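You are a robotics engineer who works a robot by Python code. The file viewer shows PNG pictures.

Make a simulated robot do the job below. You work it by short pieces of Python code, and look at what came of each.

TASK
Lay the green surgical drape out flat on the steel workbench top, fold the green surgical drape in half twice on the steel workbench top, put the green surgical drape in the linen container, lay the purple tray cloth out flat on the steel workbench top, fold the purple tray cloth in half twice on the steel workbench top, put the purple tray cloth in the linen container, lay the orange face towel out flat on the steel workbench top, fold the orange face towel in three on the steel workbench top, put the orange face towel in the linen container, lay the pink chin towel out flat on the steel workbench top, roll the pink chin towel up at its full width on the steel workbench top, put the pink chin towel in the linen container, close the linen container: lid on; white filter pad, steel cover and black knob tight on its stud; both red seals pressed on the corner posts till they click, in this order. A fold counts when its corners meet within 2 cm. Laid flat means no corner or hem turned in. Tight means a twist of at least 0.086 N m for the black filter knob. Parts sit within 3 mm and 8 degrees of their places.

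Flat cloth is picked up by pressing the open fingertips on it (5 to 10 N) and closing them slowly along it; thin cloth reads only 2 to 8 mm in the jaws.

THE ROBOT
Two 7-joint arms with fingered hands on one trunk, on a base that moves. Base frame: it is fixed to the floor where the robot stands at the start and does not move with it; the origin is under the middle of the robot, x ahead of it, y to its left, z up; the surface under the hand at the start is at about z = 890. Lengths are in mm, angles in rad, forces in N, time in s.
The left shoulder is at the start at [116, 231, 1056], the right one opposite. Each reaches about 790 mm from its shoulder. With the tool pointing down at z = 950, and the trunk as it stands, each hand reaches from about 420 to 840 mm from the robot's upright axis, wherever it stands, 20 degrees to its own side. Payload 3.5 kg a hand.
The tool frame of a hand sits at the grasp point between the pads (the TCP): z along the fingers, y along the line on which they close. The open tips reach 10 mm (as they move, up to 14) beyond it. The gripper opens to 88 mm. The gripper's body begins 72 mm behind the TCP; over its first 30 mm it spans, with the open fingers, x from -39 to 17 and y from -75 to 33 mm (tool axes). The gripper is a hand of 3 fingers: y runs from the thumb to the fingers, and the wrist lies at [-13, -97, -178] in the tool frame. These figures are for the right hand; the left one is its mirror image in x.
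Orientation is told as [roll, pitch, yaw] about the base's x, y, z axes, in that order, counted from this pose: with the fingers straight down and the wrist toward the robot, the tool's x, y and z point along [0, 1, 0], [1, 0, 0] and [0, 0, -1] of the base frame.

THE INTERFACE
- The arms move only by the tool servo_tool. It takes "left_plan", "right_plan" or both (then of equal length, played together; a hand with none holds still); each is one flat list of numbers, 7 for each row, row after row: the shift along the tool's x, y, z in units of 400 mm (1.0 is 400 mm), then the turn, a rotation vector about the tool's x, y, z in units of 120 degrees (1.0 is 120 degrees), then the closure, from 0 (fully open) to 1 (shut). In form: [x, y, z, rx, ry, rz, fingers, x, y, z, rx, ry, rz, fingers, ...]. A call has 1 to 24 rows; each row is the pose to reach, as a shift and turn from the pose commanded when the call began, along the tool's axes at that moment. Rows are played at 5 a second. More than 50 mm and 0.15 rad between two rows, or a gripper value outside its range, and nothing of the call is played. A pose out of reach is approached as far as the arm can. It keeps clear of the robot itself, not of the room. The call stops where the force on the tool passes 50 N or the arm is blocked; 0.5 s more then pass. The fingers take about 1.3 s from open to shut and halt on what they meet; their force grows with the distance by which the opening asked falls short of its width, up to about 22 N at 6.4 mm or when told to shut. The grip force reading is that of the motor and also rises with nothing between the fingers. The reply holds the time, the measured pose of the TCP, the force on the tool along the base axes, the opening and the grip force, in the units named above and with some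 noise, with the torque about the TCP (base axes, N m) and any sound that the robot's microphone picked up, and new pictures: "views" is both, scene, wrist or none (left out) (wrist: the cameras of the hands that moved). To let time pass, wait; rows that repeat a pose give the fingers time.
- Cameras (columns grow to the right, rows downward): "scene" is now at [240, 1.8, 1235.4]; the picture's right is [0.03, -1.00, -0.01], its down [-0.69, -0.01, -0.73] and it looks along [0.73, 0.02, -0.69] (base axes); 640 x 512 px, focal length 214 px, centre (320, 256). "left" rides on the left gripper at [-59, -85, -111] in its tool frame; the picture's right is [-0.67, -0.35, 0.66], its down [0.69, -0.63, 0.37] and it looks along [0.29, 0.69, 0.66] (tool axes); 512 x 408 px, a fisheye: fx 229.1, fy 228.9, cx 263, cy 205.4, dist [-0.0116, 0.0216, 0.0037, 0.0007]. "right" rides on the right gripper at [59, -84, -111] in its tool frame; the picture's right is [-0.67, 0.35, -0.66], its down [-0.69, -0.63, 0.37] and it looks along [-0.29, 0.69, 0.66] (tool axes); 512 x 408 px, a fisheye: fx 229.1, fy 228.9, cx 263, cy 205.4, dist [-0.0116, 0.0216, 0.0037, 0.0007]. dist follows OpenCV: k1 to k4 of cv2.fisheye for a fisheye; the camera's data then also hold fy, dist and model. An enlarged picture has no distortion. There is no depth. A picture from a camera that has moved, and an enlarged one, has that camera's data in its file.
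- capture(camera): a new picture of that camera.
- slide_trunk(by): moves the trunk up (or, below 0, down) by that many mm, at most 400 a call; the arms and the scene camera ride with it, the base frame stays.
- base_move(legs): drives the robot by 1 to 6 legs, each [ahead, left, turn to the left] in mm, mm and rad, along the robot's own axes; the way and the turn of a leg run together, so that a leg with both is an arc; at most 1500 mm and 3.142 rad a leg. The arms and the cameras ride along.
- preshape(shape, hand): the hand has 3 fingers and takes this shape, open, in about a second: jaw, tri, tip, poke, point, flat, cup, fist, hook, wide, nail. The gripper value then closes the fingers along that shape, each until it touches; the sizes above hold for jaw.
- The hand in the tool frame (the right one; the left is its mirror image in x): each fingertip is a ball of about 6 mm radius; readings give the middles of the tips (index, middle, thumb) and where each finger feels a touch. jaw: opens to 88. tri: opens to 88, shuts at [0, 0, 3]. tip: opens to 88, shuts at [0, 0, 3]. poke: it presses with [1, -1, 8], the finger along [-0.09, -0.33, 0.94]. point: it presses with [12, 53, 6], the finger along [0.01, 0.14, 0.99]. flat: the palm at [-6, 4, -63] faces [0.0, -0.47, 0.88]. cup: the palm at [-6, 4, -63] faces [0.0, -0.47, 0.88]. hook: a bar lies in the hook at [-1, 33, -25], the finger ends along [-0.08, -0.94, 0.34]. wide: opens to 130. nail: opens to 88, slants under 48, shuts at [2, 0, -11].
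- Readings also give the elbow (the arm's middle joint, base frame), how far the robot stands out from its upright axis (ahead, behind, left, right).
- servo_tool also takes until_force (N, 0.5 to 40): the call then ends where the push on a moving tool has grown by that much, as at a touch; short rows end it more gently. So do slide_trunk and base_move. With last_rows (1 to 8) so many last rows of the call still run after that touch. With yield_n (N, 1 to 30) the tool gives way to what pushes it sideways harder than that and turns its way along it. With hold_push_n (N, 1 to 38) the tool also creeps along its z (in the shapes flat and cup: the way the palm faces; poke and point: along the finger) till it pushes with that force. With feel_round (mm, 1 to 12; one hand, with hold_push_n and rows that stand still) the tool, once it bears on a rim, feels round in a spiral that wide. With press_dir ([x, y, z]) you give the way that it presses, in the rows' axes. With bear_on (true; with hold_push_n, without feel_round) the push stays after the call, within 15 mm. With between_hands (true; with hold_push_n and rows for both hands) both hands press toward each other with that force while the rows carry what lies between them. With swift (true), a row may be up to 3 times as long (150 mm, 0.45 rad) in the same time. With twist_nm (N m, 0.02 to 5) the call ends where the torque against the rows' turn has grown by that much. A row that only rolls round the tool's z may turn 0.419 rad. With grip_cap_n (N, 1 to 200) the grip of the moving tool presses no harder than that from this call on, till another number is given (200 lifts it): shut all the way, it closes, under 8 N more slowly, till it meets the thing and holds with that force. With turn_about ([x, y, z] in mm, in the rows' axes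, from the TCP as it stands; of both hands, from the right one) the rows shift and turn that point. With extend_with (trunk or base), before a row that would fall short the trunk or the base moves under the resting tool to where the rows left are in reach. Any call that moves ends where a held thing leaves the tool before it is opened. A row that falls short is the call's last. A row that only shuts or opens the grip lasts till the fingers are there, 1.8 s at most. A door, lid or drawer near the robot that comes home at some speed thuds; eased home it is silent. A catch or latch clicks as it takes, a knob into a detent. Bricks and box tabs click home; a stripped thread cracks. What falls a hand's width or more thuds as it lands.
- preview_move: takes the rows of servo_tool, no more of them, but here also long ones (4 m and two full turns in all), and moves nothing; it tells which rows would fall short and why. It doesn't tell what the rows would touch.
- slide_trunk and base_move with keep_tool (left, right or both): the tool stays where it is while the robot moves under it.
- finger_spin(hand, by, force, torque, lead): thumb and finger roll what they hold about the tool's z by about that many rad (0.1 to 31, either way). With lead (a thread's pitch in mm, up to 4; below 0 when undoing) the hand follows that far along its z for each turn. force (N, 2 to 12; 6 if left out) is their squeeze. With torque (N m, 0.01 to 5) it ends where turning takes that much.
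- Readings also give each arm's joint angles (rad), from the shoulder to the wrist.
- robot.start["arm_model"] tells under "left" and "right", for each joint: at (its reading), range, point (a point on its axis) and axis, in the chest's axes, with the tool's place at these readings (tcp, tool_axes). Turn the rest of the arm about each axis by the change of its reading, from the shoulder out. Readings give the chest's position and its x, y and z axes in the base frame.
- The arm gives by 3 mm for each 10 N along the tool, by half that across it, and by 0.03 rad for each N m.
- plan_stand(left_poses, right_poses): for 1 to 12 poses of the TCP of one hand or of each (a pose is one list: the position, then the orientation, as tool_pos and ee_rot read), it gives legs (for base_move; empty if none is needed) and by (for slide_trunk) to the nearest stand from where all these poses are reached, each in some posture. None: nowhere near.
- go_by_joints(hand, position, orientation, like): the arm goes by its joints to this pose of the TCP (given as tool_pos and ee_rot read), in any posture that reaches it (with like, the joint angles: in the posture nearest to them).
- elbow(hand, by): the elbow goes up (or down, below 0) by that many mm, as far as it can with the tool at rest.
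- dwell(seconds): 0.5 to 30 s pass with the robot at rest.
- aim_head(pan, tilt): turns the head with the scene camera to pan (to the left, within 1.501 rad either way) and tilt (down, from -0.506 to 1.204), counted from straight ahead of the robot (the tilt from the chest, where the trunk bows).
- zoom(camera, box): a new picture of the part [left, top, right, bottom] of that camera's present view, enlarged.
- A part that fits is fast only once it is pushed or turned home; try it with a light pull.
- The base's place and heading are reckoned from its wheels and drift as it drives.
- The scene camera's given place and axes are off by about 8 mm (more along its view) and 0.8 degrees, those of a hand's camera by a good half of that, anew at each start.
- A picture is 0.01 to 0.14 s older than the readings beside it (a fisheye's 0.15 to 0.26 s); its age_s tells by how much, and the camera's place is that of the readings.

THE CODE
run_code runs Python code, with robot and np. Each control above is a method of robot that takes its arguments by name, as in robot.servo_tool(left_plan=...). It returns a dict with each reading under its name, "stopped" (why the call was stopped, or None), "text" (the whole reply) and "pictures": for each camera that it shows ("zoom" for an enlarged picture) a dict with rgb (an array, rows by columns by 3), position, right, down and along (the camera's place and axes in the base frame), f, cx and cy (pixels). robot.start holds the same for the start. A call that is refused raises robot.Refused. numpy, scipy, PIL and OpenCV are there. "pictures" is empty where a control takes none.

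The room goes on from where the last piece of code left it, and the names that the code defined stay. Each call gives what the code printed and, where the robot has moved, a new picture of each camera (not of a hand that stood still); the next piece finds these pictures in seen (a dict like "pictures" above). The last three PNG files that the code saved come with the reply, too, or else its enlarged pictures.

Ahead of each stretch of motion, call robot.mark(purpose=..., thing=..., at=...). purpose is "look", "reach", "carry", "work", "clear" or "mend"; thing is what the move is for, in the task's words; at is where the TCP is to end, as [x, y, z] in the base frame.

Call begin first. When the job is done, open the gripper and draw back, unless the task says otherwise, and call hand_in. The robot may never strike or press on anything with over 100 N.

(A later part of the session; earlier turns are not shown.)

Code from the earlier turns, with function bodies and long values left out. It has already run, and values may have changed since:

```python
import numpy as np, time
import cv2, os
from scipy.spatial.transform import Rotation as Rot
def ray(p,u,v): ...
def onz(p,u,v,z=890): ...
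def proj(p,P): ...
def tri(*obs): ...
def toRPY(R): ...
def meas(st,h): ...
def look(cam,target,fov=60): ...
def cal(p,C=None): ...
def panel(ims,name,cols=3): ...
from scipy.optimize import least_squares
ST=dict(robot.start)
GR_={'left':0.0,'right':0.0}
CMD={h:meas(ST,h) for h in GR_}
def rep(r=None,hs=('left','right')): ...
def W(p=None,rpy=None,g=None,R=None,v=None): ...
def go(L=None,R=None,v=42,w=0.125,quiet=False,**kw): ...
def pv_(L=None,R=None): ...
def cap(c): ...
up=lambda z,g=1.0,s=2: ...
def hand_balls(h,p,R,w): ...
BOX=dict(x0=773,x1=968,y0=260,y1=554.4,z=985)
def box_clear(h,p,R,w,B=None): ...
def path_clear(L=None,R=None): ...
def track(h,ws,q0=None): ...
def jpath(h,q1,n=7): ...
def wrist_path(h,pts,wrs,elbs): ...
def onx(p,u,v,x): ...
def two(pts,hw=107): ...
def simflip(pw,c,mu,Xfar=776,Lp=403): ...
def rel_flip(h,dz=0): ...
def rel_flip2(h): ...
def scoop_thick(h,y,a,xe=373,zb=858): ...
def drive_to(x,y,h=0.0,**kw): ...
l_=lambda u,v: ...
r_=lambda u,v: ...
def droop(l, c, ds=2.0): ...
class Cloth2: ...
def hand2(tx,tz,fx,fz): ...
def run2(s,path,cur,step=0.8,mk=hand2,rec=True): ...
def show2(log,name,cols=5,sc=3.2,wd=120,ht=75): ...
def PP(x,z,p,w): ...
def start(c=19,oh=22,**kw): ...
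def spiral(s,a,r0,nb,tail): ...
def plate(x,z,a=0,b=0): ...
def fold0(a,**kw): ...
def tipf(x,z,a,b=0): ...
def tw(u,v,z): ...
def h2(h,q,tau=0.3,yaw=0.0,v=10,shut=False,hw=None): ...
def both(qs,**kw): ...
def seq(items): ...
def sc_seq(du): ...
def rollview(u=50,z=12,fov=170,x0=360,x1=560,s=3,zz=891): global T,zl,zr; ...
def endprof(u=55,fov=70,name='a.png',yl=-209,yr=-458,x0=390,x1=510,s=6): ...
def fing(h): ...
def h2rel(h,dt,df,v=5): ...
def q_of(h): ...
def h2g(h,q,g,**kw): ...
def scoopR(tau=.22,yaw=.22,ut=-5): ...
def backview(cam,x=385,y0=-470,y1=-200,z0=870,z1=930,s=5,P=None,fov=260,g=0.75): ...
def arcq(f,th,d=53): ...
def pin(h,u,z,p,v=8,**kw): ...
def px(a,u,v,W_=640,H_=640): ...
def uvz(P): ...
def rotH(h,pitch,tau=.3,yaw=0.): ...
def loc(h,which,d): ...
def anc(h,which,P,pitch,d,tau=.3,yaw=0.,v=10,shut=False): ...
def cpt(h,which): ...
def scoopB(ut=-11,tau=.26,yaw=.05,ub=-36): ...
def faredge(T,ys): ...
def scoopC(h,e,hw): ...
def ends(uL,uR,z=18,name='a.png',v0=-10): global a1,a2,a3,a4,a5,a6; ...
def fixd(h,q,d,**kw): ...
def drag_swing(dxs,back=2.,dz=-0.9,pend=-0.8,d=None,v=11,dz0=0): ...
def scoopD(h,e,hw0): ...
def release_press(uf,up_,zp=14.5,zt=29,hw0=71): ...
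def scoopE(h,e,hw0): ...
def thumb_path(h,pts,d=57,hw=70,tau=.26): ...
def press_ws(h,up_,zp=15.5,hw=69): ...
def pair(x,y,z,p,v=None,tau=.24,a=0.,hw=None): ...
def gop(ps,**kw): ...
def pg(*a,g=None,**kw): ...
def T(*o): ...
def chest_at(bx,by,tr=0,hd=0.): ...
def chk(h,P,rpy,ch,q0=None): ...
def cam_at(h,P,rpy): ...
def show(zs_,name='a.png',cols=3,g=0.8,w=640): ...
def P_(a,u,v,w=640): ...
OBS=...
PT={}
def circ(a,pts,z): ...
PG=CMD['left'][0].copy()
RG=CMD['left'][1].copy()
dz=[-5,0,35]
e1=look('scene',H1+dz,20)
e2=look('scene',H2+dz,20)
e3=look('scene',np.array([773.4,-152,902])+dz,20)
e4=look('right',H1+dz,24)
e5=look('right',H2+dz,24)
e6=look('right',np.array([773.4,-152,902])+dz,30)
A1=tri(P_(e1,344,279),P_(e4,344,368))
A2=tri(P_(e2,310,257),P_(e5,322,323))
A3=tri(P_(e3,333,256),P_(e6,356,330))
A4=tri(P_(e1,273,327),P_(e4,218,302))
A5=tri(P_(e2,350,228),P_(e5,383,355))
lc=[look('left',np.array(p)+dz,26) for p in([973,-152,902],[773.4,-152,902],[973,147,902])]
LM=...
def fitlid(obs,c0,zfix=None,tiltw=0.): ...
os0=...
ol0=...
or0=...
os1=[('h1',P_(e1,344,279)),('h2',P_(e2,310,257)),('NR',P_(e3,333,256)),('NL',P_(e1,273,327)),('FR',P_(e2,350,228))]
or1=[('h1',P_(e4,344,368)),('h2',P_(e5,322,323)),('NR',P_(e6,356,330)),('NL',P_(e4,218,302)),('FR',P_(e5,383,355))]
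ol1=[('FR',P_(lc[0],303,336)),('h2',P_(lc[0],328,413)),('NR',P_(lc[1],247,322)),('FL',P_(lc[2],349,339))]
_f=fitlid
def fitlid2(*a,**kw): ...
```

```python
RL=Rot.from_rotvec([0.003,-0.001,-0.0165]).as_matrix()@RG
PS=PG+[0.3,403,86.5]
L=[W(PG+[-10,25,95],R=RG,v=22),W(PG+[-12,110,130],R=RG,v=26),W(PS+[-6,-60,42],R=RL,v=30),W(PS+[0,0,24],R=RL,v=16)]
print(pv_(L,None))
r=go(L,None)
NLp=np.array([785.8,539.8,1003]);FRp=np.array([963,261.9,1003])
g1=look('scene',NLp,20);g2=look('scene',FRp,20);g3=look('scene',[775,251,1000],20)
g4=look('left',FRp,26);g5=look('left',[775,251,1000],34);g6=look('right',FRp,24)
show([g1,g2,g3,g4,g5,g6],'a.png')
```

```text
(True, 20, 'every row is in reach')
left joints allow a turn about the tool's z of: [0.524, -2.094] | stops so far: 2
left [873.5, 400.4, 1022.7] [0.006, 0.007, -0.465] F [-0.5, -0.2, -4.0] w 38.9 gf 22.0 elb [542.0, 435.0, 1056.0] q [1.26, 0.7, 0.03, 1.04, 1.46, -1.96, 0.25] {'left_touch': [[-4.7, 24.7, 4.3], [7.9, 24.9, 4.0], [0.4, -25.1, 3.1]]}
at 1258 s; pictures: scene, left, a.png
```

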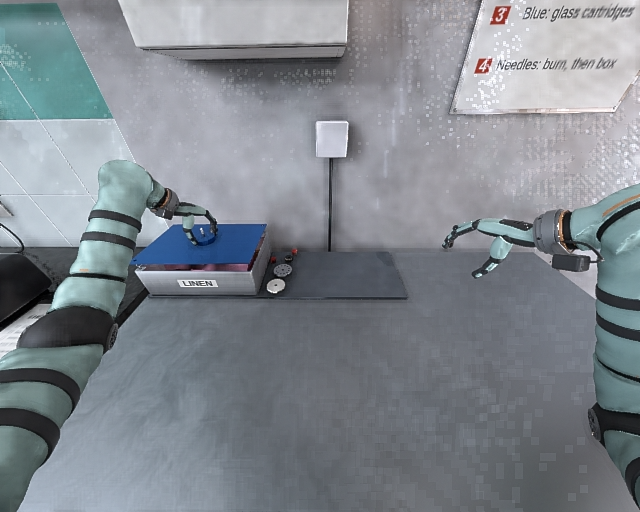

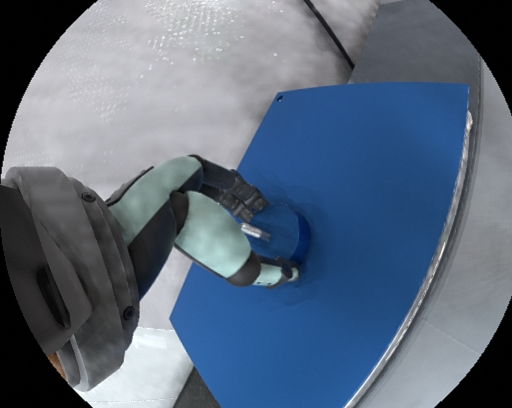

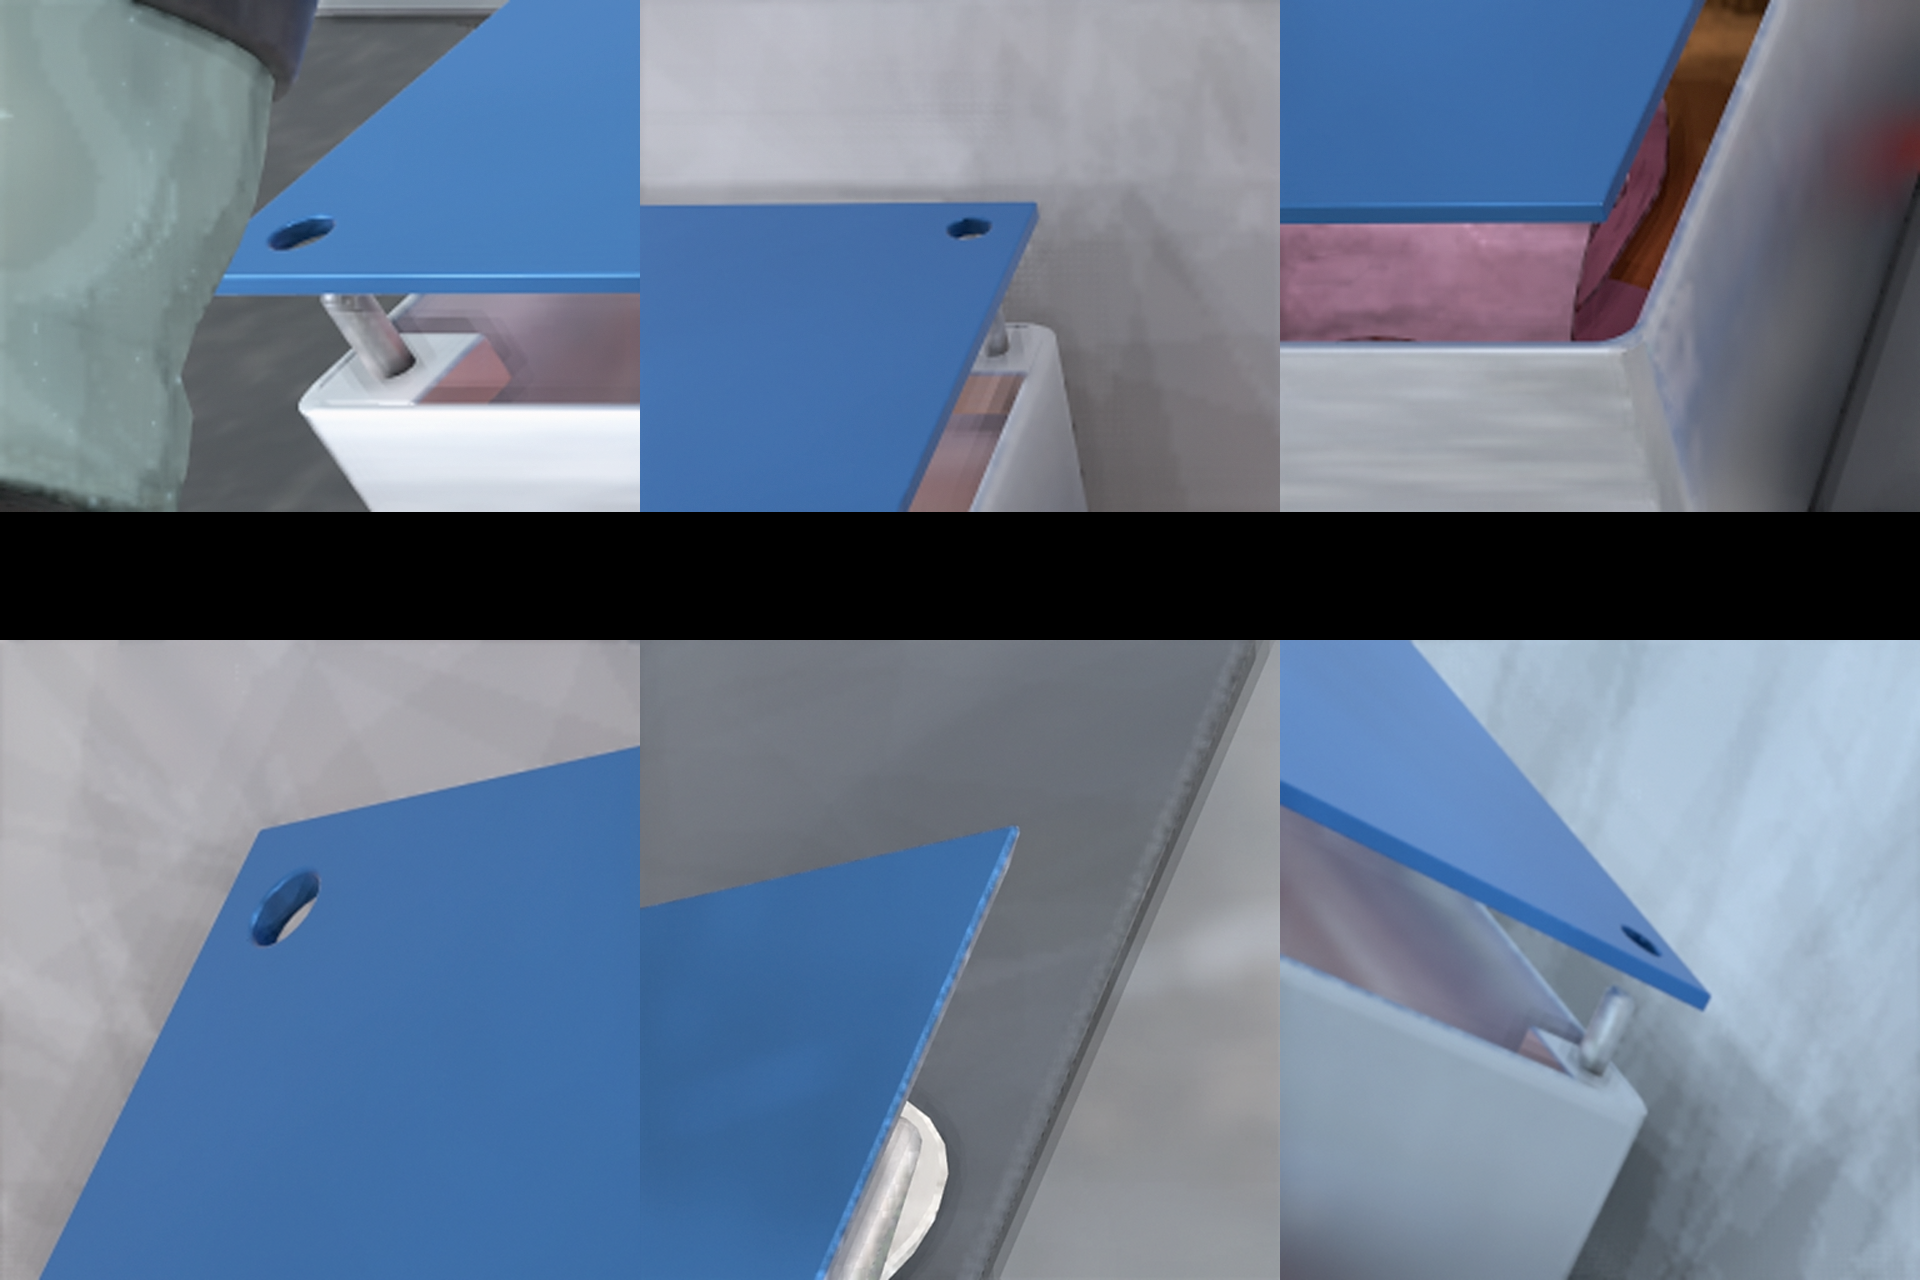

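```python
g7=look('right',NLp,22);show([g7],'a.png',w=900)
h2_=tri(P_(g2,329,229),P_(g6,361,301));pb=tri(P_(g2,356,349),P_(g6,313,427));print('h2',h2_[0].round(1),h2_[1],'FR base',pb[0].round(1),pb[1],'d',(h2_[0]-pb[0]).round(1))
for dz_ in(25,27,29):
    print(dz_,'scene h1-NL',(onz(*P_(g1,301,233),983+dz_)-onz(*P_(g1,396,367),983)).round(1),'h2-FR',(onz(*P_(g2,329,229),983+dz_)-onz(*P_(g2,356,349),983)).round(1))
print(fitlid2([('h1',P_(g1,301,233)),('h2',P_(g2,329,229)),('NR',P_(g3,325,204)),('FR',P_(g2,397,203))],[874,400,1010]),onz(*P_(g1,396,367),983).round(1),onz(*P_(g2,356,349),983).round(1))
```

```text
h2 [ 962.5  261.  1011. ] [0.6, 0.6] FR base [964.5 260.9 983.2] [1.0, 1.0] d [-2.   0.1 27.9]
25 scene h1-NL [ 3.   4.1 25. ] h2-FR [ 3.9  1.9 25. ]
27 scene h1-NL [ 0.5  1.2 27. ] h2-FR [ 0.2  0.8 27. ]
29 scene h1-NL [-2.1 -1.7 29. ] h2-FR [-3.4 -0.4 29. ]
(array([ 874. ,  400.2, 1010.4]), array([-2.7, 12.1,  4.1]), 0.04) [785.3 539.2 983. ] [962.9 260.6 983. ]
at 1258 s; pictures: none, as the robot has not moved
```

```python
g7=look('right',NLp,22);g6b=look('right',FRp,22);show([g7,g6b],'a.png',cols=2,w=900)
```

```text
at 1258 s; pictures: a.png
```

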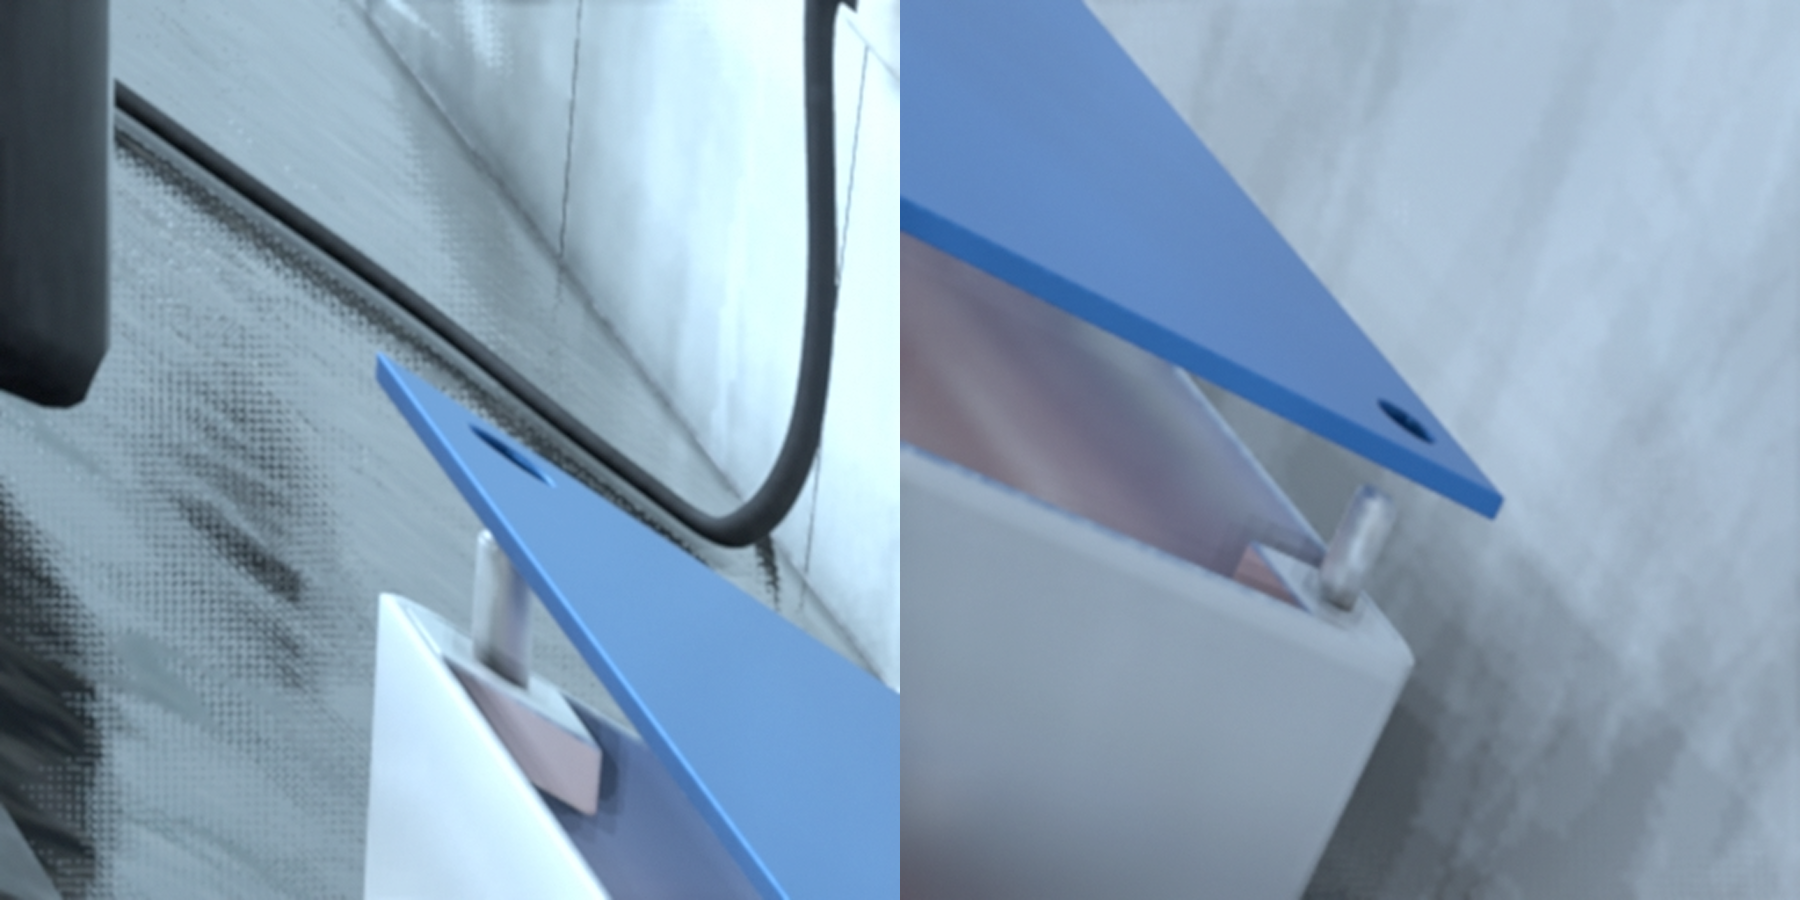

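```python
import inspect
print(PS,toRPY(RL),CMD,GR_)
```

```text
[873.6 398.5 999.7] [ 0.   0.  -0.5] {'left': (array([ 873.6,  398.5, 1023.7]), array([[ 0.5,  0.9, -0. ],
       [ 0.9, -0.5,  0. ],
       [ 0. , -0. , -1. ]])), 'right': (array([ 709.1, -201.1, 1075.1]), array([[-0.5,  0.9,  0.2],
       [ 0.9,  0.4,  0.3],
       [ 0.1,  0.3, -0.9]]))} {'left': 1.0, 'right': 0.3}
at 1258 s; pictures: none, as the robot has not moved
```

```python
a=look('right',[963,261.5,1003],50);b=look('right',[785.8,539.8,1003],50);c=look('scene',[785.8,539.8,1003],50);d=look('scene',[963,261.5,1003],50)
e=cap('right');f=cap('left')
show([a,b,c,d,e,f],'a.png',cols=3,w=640)
rep(None)
```

```text
left [873.5, 400.4, 1022.7] [0.006, 0.007, -0.465] F [-0.5, -0.2, -4.0] w 38.9 gf 22.0 elb [542.0, 435.0, 1056.0] q [1.26, 0.7, 0.03, 1.04, 1.46, -1.96, 0.25] 
right [710.2, -198.2, 1075.5] [0.145, -0.3, 0.444] F [-0.1, -0.1, 0.4] w 61.8 gf 0.0 elb [459.0, -355.0, 969.0] q [0.8, 0.77, 0.29, 2.04, 1.86, -2.1, 0.9]
at 1258 s; pictures: a.png
```

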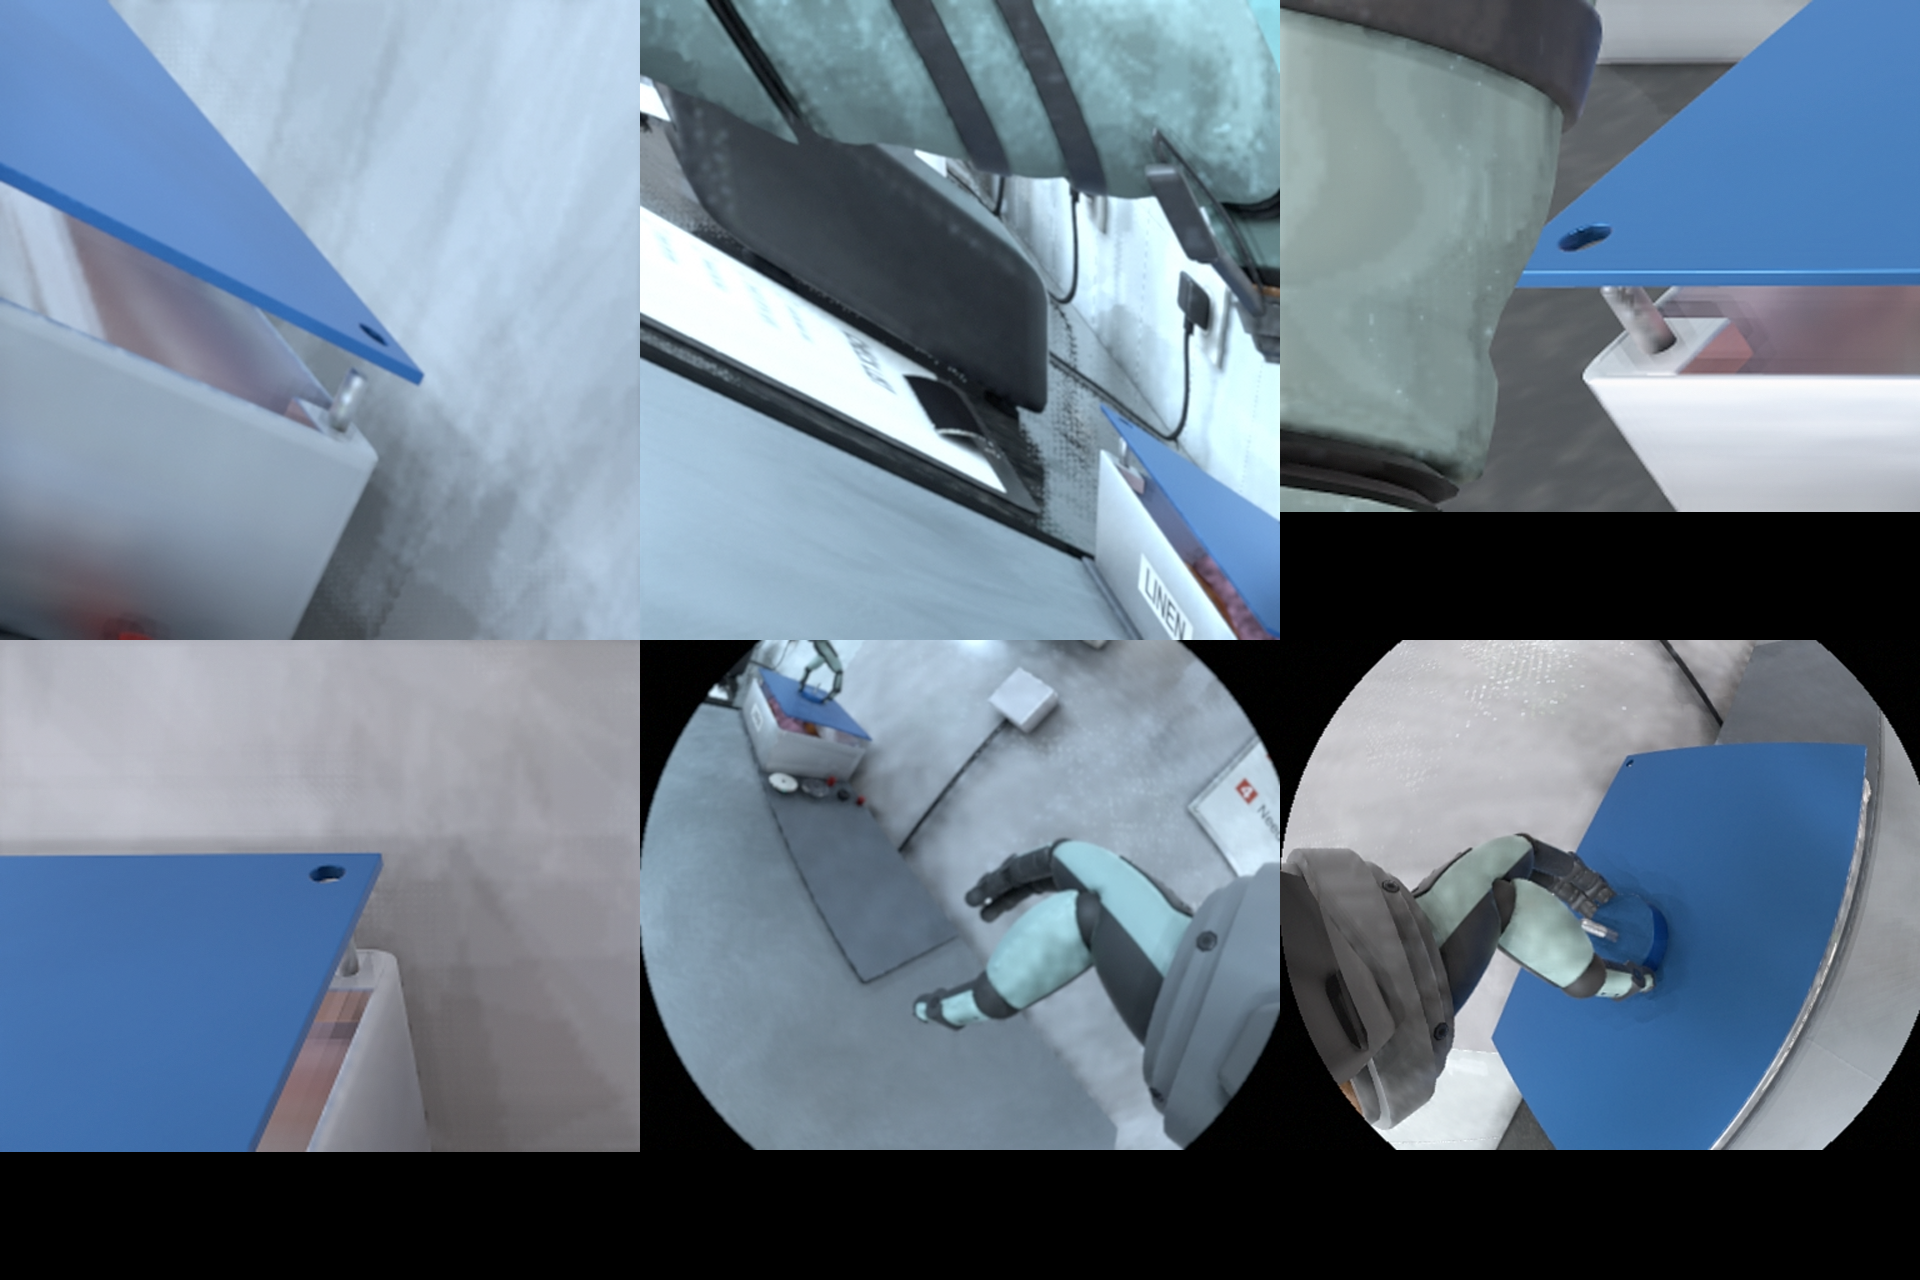

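```python
robot.mark(purpose='carry',thing='lid',at=[874,398,999])
r=go(L=[W(PS+[0.4,-0.4,-1.5],R=RL)],v=4,until_force=4)
a=look('right',[963,261.5,995],50);c=look('scene',[785.8,539.8,995],50);d=look('scene',[963,261.5,995],50);b=look('right',[850,400,990],150)
show([a,b,c,d],'a.png',cols=2,w=800)
```

```text
left joints allow a turn about the tool's z of: [0.524, -2.094] | stops so far: 2 | stopped in row 8 (left hand): the force on the tool changed by as much as was asked; the commanded pose now lies on the row's line, as far along as the tool got
left [874.0, 400.5, 999.0] [0.006, 0.005, -0.467] F [0.4, 0.2, -2.9] w 38.7 gf 22.1 elb [538.0, 436.0, 1045.0] q [1.21, 0.69, 0.03, 1.06, 1.44, -1.91, 0.22] {'left_touch': [[-5.1, 25.6, 3.9], [7.7, 25.1, 3.2], [-0.2, -25.0, 3.5]]}
at 1261 s; pictures: scene, left, a.png
```

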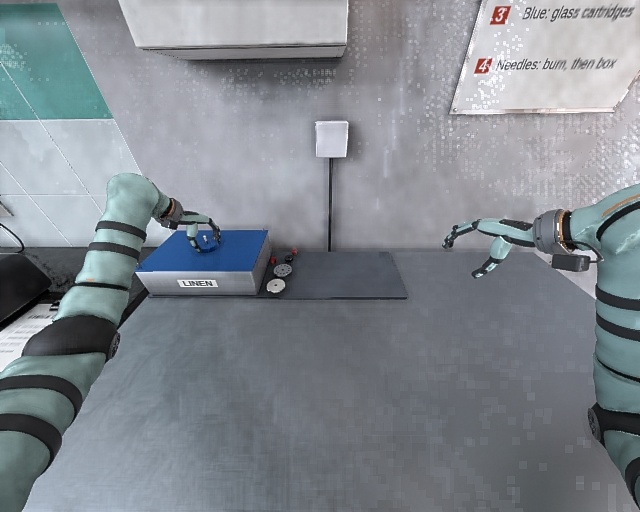

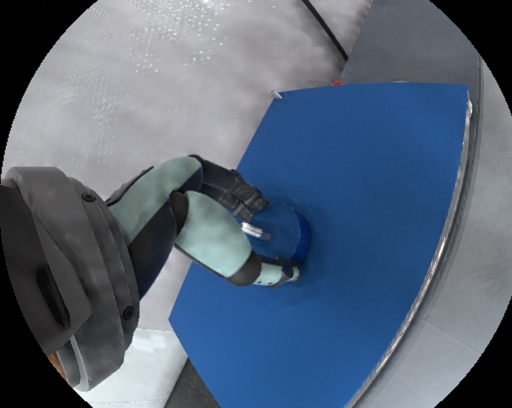

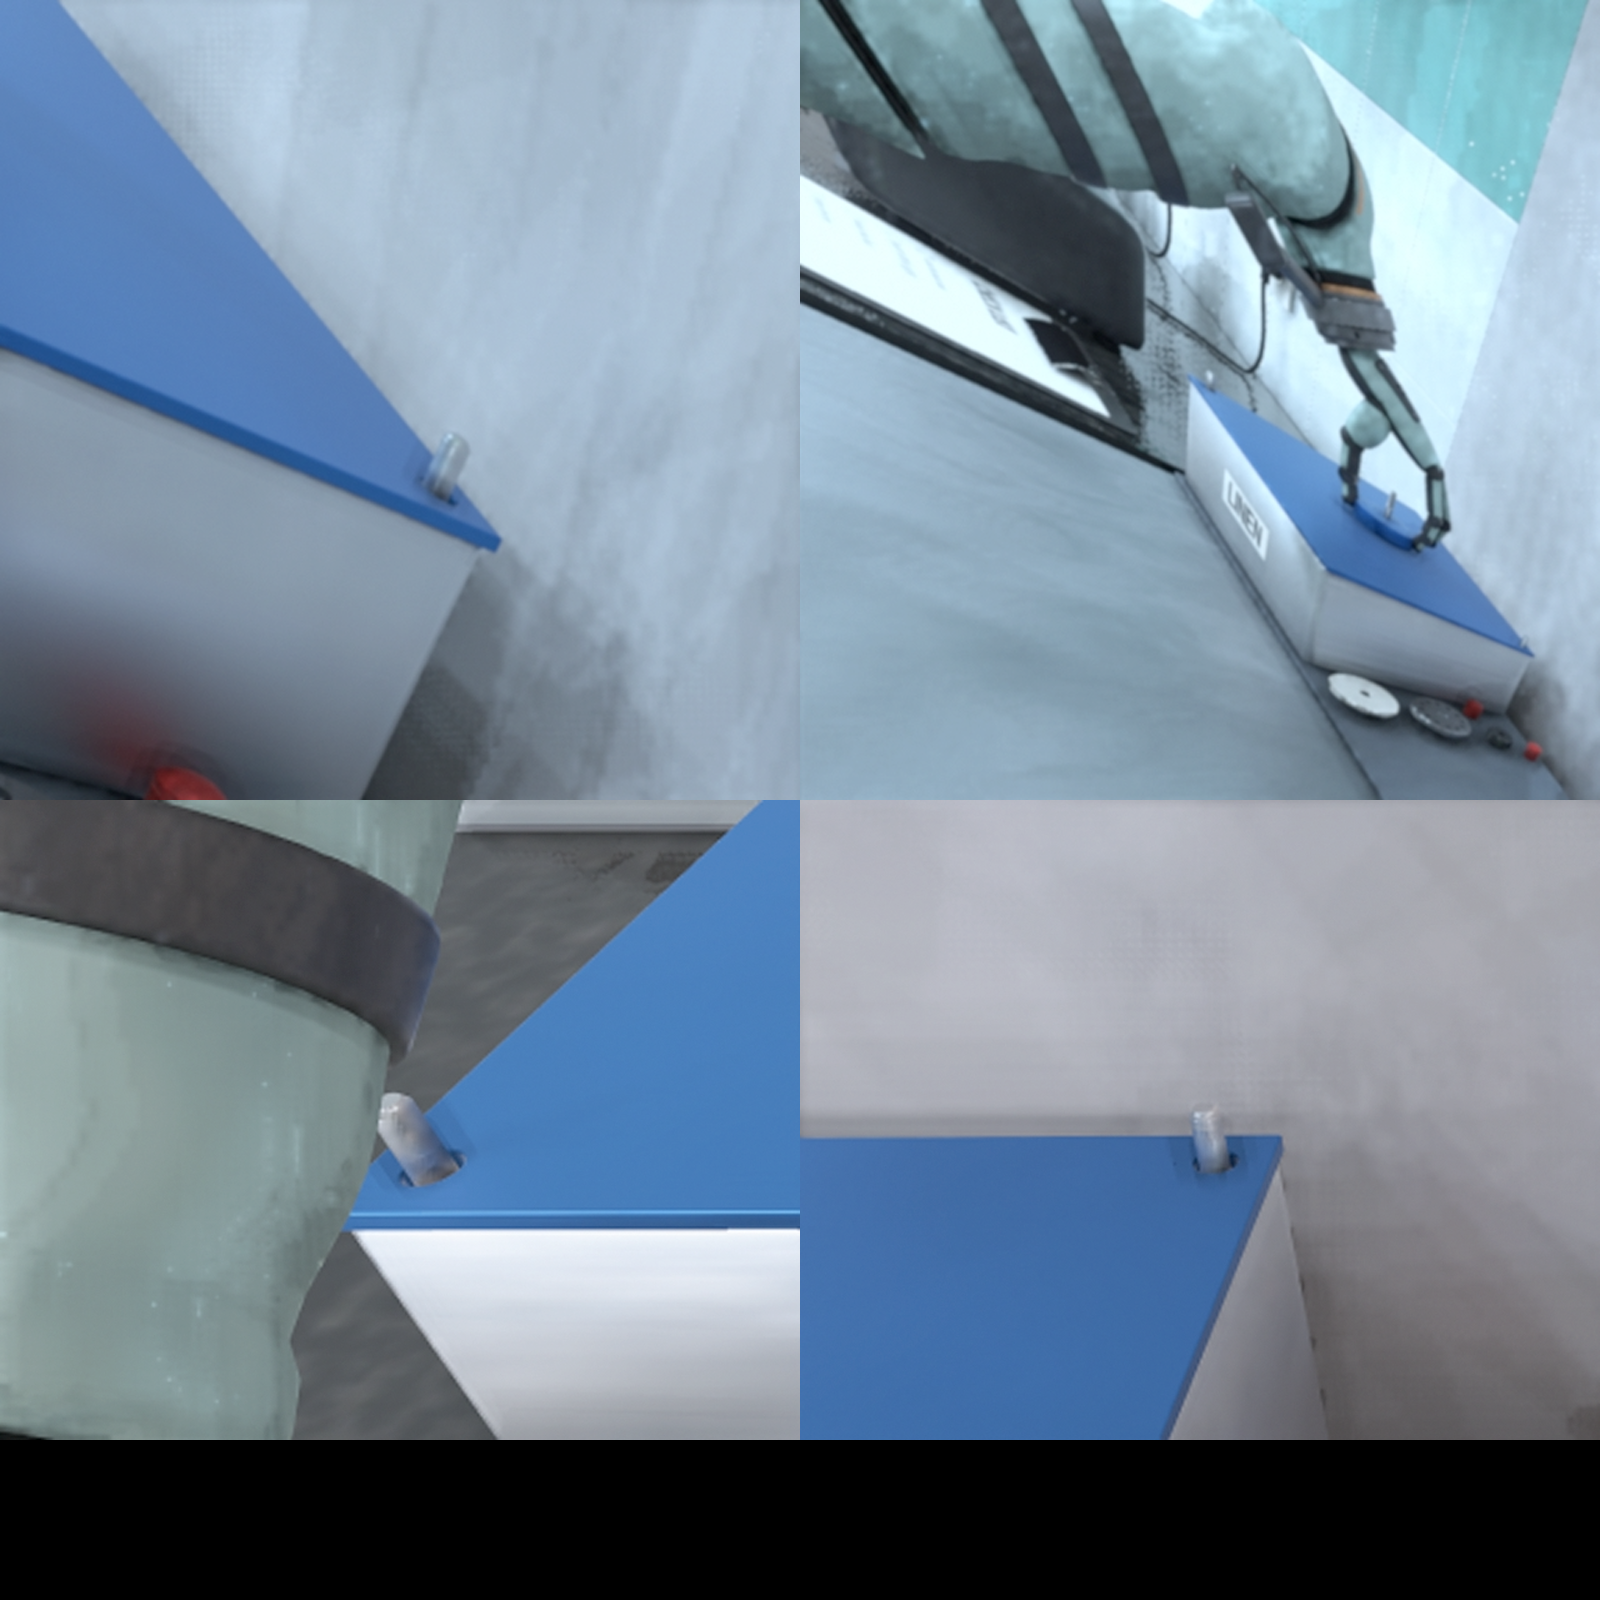

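```python
s1=look('left',[874,400,1015],70);s2=look('right',[874,400,1015],40);s3=look('scene',[874,400,1015],40)
p1=look('right',[830,200,910],70);p2=look('scene',[830,200,910],60);p3=look('right',[935,200,910],60)
show([s1,s2,s3,p1,p2,p3],'a.png',cols=3,w=640)
print(PT)
```

```text
{'stud top': array([873.2,  -2.3, 943.8]), 'stud base': array([872.8,  -2.4, 917.8]), 'h1': array([785. , 136.6, 902.9]), 'h2': array([ 961.2, -140.6,  904.6]), 'lidNL': array([774.3, 147.4, 902.5]), 'lidFR': array([ 971.9, -151.4,  904.3]), 'pad': array([799.3, 203.7, 913. ]), 'cover': array([863.5, 194.4, 914.3]), 'knob': array([925.2, 184.2, 914.5]), 'sealA': array([919.1, 233.1, 914.8]), 'sealB': array([962.1, 170.6, 915.1])}
at 1261 s; pictures: a.png
```

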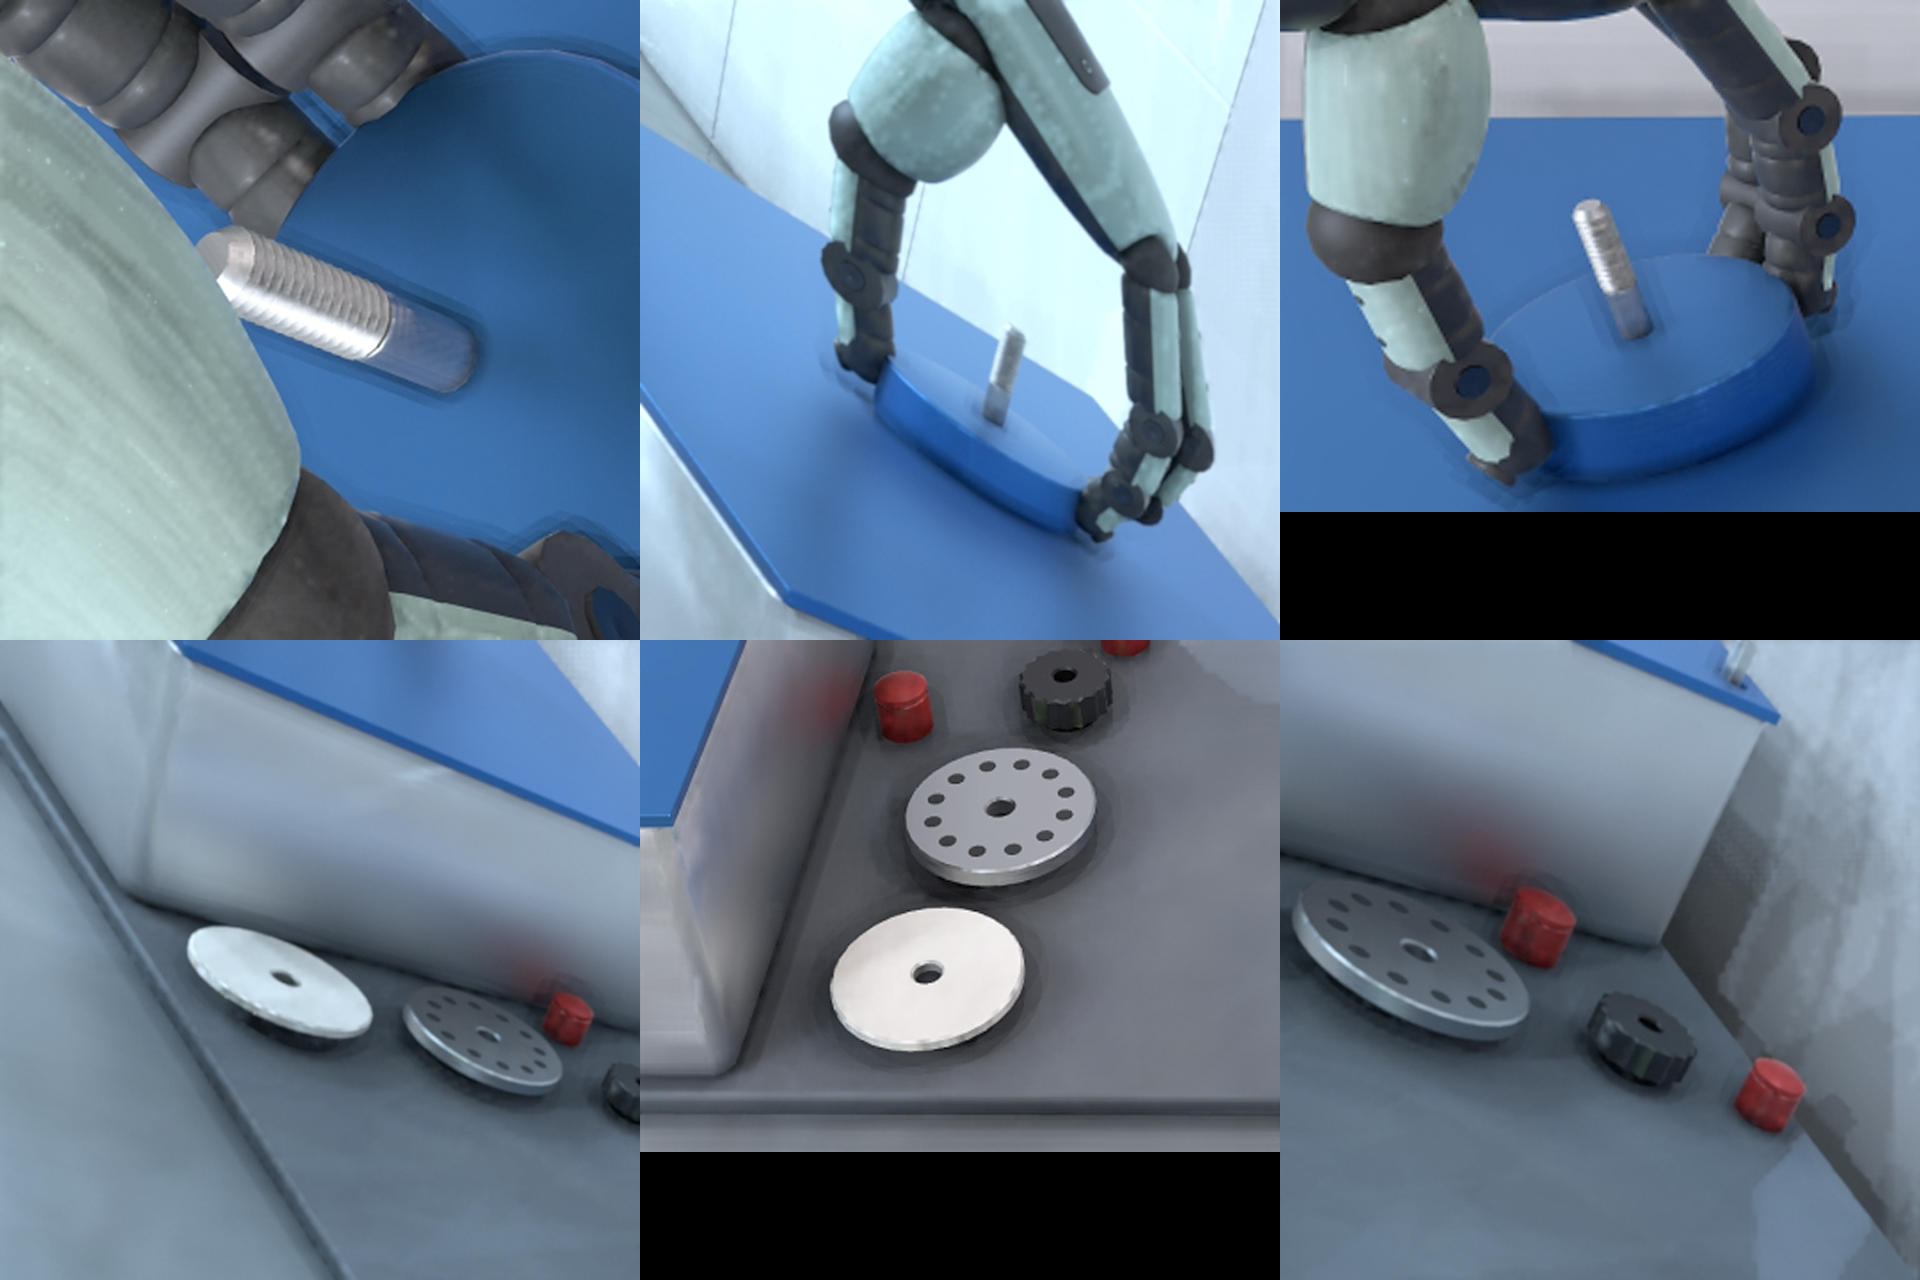

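```python
print('top',T(P_(s1,222,262),P_(s2,373,327),P_(s3,310,207)),T(P_(s2,373,327),P_(s3,310,207)))
print('base',T(P_(s1,448,362),P_(s2,355,419),P_(s3,356,327)),T(P_(s2,355,419),P_(s3,356,327)))
print('left only',onz(*P_(s1,448,362),1001.5),onz(*P_(s1,222,262),1027.5))
print('pad',T(P_(p1,283,337),P_(p2,288,332)),'cover',T(P_(p1,489,394),P_(p2,361,167)),T(P_(p3,139,311),P_(p2,361,167)),'knob',T(P_(p3,370,383),P_(p2,425,36)),'sA',T(P_(p3,266,266),P_(p2,261,46)))
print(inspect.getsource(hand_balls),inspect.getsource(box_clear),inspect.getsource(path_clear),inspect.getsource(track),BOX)
print(ST['left_fingertips'])
```

```text
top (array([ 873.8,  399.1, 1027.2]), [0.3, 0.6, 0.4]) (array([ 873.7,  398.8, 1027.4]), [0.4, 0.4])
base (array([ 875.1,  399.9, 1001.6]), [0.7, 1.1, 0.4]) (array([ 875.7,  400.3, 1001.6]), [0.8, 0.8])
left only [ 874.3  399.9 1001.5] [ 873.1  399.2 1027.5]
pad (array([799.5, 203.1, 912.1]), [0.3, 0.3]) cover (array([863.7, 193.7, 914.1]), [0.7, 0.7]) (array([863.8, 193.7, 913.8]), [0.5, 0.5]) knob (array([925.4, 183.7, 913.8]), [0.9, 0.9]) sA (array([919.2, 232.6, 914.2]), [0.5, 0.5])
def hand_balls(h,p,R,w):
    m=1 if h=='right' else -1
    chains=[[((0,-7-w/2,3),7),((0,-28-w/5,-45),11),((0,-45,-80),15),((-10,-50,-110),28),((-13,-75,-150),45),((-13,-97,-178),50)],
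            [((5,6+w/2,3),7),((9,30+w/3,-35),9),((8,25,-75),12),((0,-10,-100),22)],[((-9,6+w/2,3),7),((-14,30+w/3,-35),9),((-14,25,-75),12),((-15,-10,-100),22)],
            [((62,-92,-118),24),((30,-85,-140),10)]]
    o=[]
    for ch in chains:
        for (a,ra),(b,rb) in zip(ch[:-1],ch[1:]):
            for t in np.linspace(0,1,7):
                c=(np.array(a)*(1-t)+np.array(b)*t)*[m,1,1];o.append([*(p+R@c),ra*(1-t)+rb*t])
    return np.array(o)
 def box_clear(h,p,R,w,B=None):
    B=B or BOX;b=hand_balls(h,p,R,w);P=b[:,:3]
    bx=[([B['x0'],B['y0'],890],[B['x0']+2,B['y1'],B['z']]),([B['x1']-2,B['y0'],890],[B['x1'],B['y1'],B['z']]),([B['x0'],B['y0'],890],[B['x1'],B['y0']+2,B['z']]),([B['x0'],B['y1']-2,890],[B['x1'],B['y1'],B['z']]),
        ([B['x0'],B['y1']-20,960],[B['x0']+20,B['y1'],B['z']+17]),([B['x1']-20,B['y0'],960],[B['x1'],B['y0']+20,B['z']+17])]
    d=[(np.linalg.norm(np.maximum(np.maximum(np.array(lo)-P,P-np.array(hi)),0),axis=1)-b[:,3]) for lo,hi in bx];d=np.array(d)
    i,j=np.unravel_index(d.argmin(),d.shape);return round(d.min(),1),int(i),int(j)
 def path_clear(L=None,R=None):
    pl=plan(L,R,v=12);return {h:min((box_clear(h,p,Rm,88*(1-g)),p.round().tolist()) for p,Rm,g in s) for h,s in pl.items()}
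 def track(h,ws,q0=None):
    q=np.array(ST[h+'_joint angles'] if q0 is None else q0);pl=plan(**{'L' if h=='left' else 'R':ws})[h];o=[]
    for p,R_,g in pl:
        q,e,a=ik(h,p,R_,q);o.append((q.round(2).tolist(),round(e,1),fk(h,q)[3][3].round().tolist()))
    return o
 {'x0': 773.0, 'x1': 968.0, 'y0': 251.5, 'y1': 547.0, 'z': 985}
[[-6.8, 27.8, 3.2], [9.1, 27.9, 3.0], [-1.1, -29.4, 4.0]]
at 1261 s; pictures: none, as the robot has not moved
```

```python
pL,RLm=meas(ST,'left')
def tf(X): return RLm.T@(np.array(X)-pL)
for n,(a,b) in dict(th_dip=((211,277),(191,380)),th_ball=((218,132),(95,238)),th_muscle=((285,95),(112,110)),f_dip=((481,497),(548,226)),f_pip=((512,433),(531,120))).items():
    X,e=T(P_(s2,*a),P_(s3,*b));print(n,tf(X),e)
h1=look('right',[850,410,1060],90);h2=look('scene',[850,410,1060],80)
for pic,nm in((h1,'b'),(h2,'c')):
    im=cv2.resize(np.array(up(pic,0.8,1)),(900,int(900*pic['rgb'].shape[0]/pic['rgb'].shape[1])),interpolation=cv2.INTER_CUBIC).copy();s=900/pic['rgb'].shape[1];c_=cal(pic)
    for x,y,z,r_ in hand_balls('left',pL,RLm,46):
        u,v=proj(c_,[x,y,z]);d=np.linalg.norm(np.array([x,y,z])-np.array(c_['position']));cv2.circle(im,(int(u*s),int(v*s)),int(r_*c_['f']/d*s),(255,0,0),1)
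    globals()['im'+nm]=im
panel([imb,imc],'a.png',2)
```

```text
th_dip [ -8.1 -33.8 -15. ] [0.2, 0.2]
th_ball [ -8.3 -38.8 -46.7] [1.0, 1.0]
th_muscle [ -7.9 -28.2 -64.6] [1.0, 1.0]
f_dip [-12.9  34.5  -8.7] [0.2, 0.2]
f_pip [-15.   36.6 -30.3] [0.3, 0.3]
at 1261 s; pictures: a.png
```

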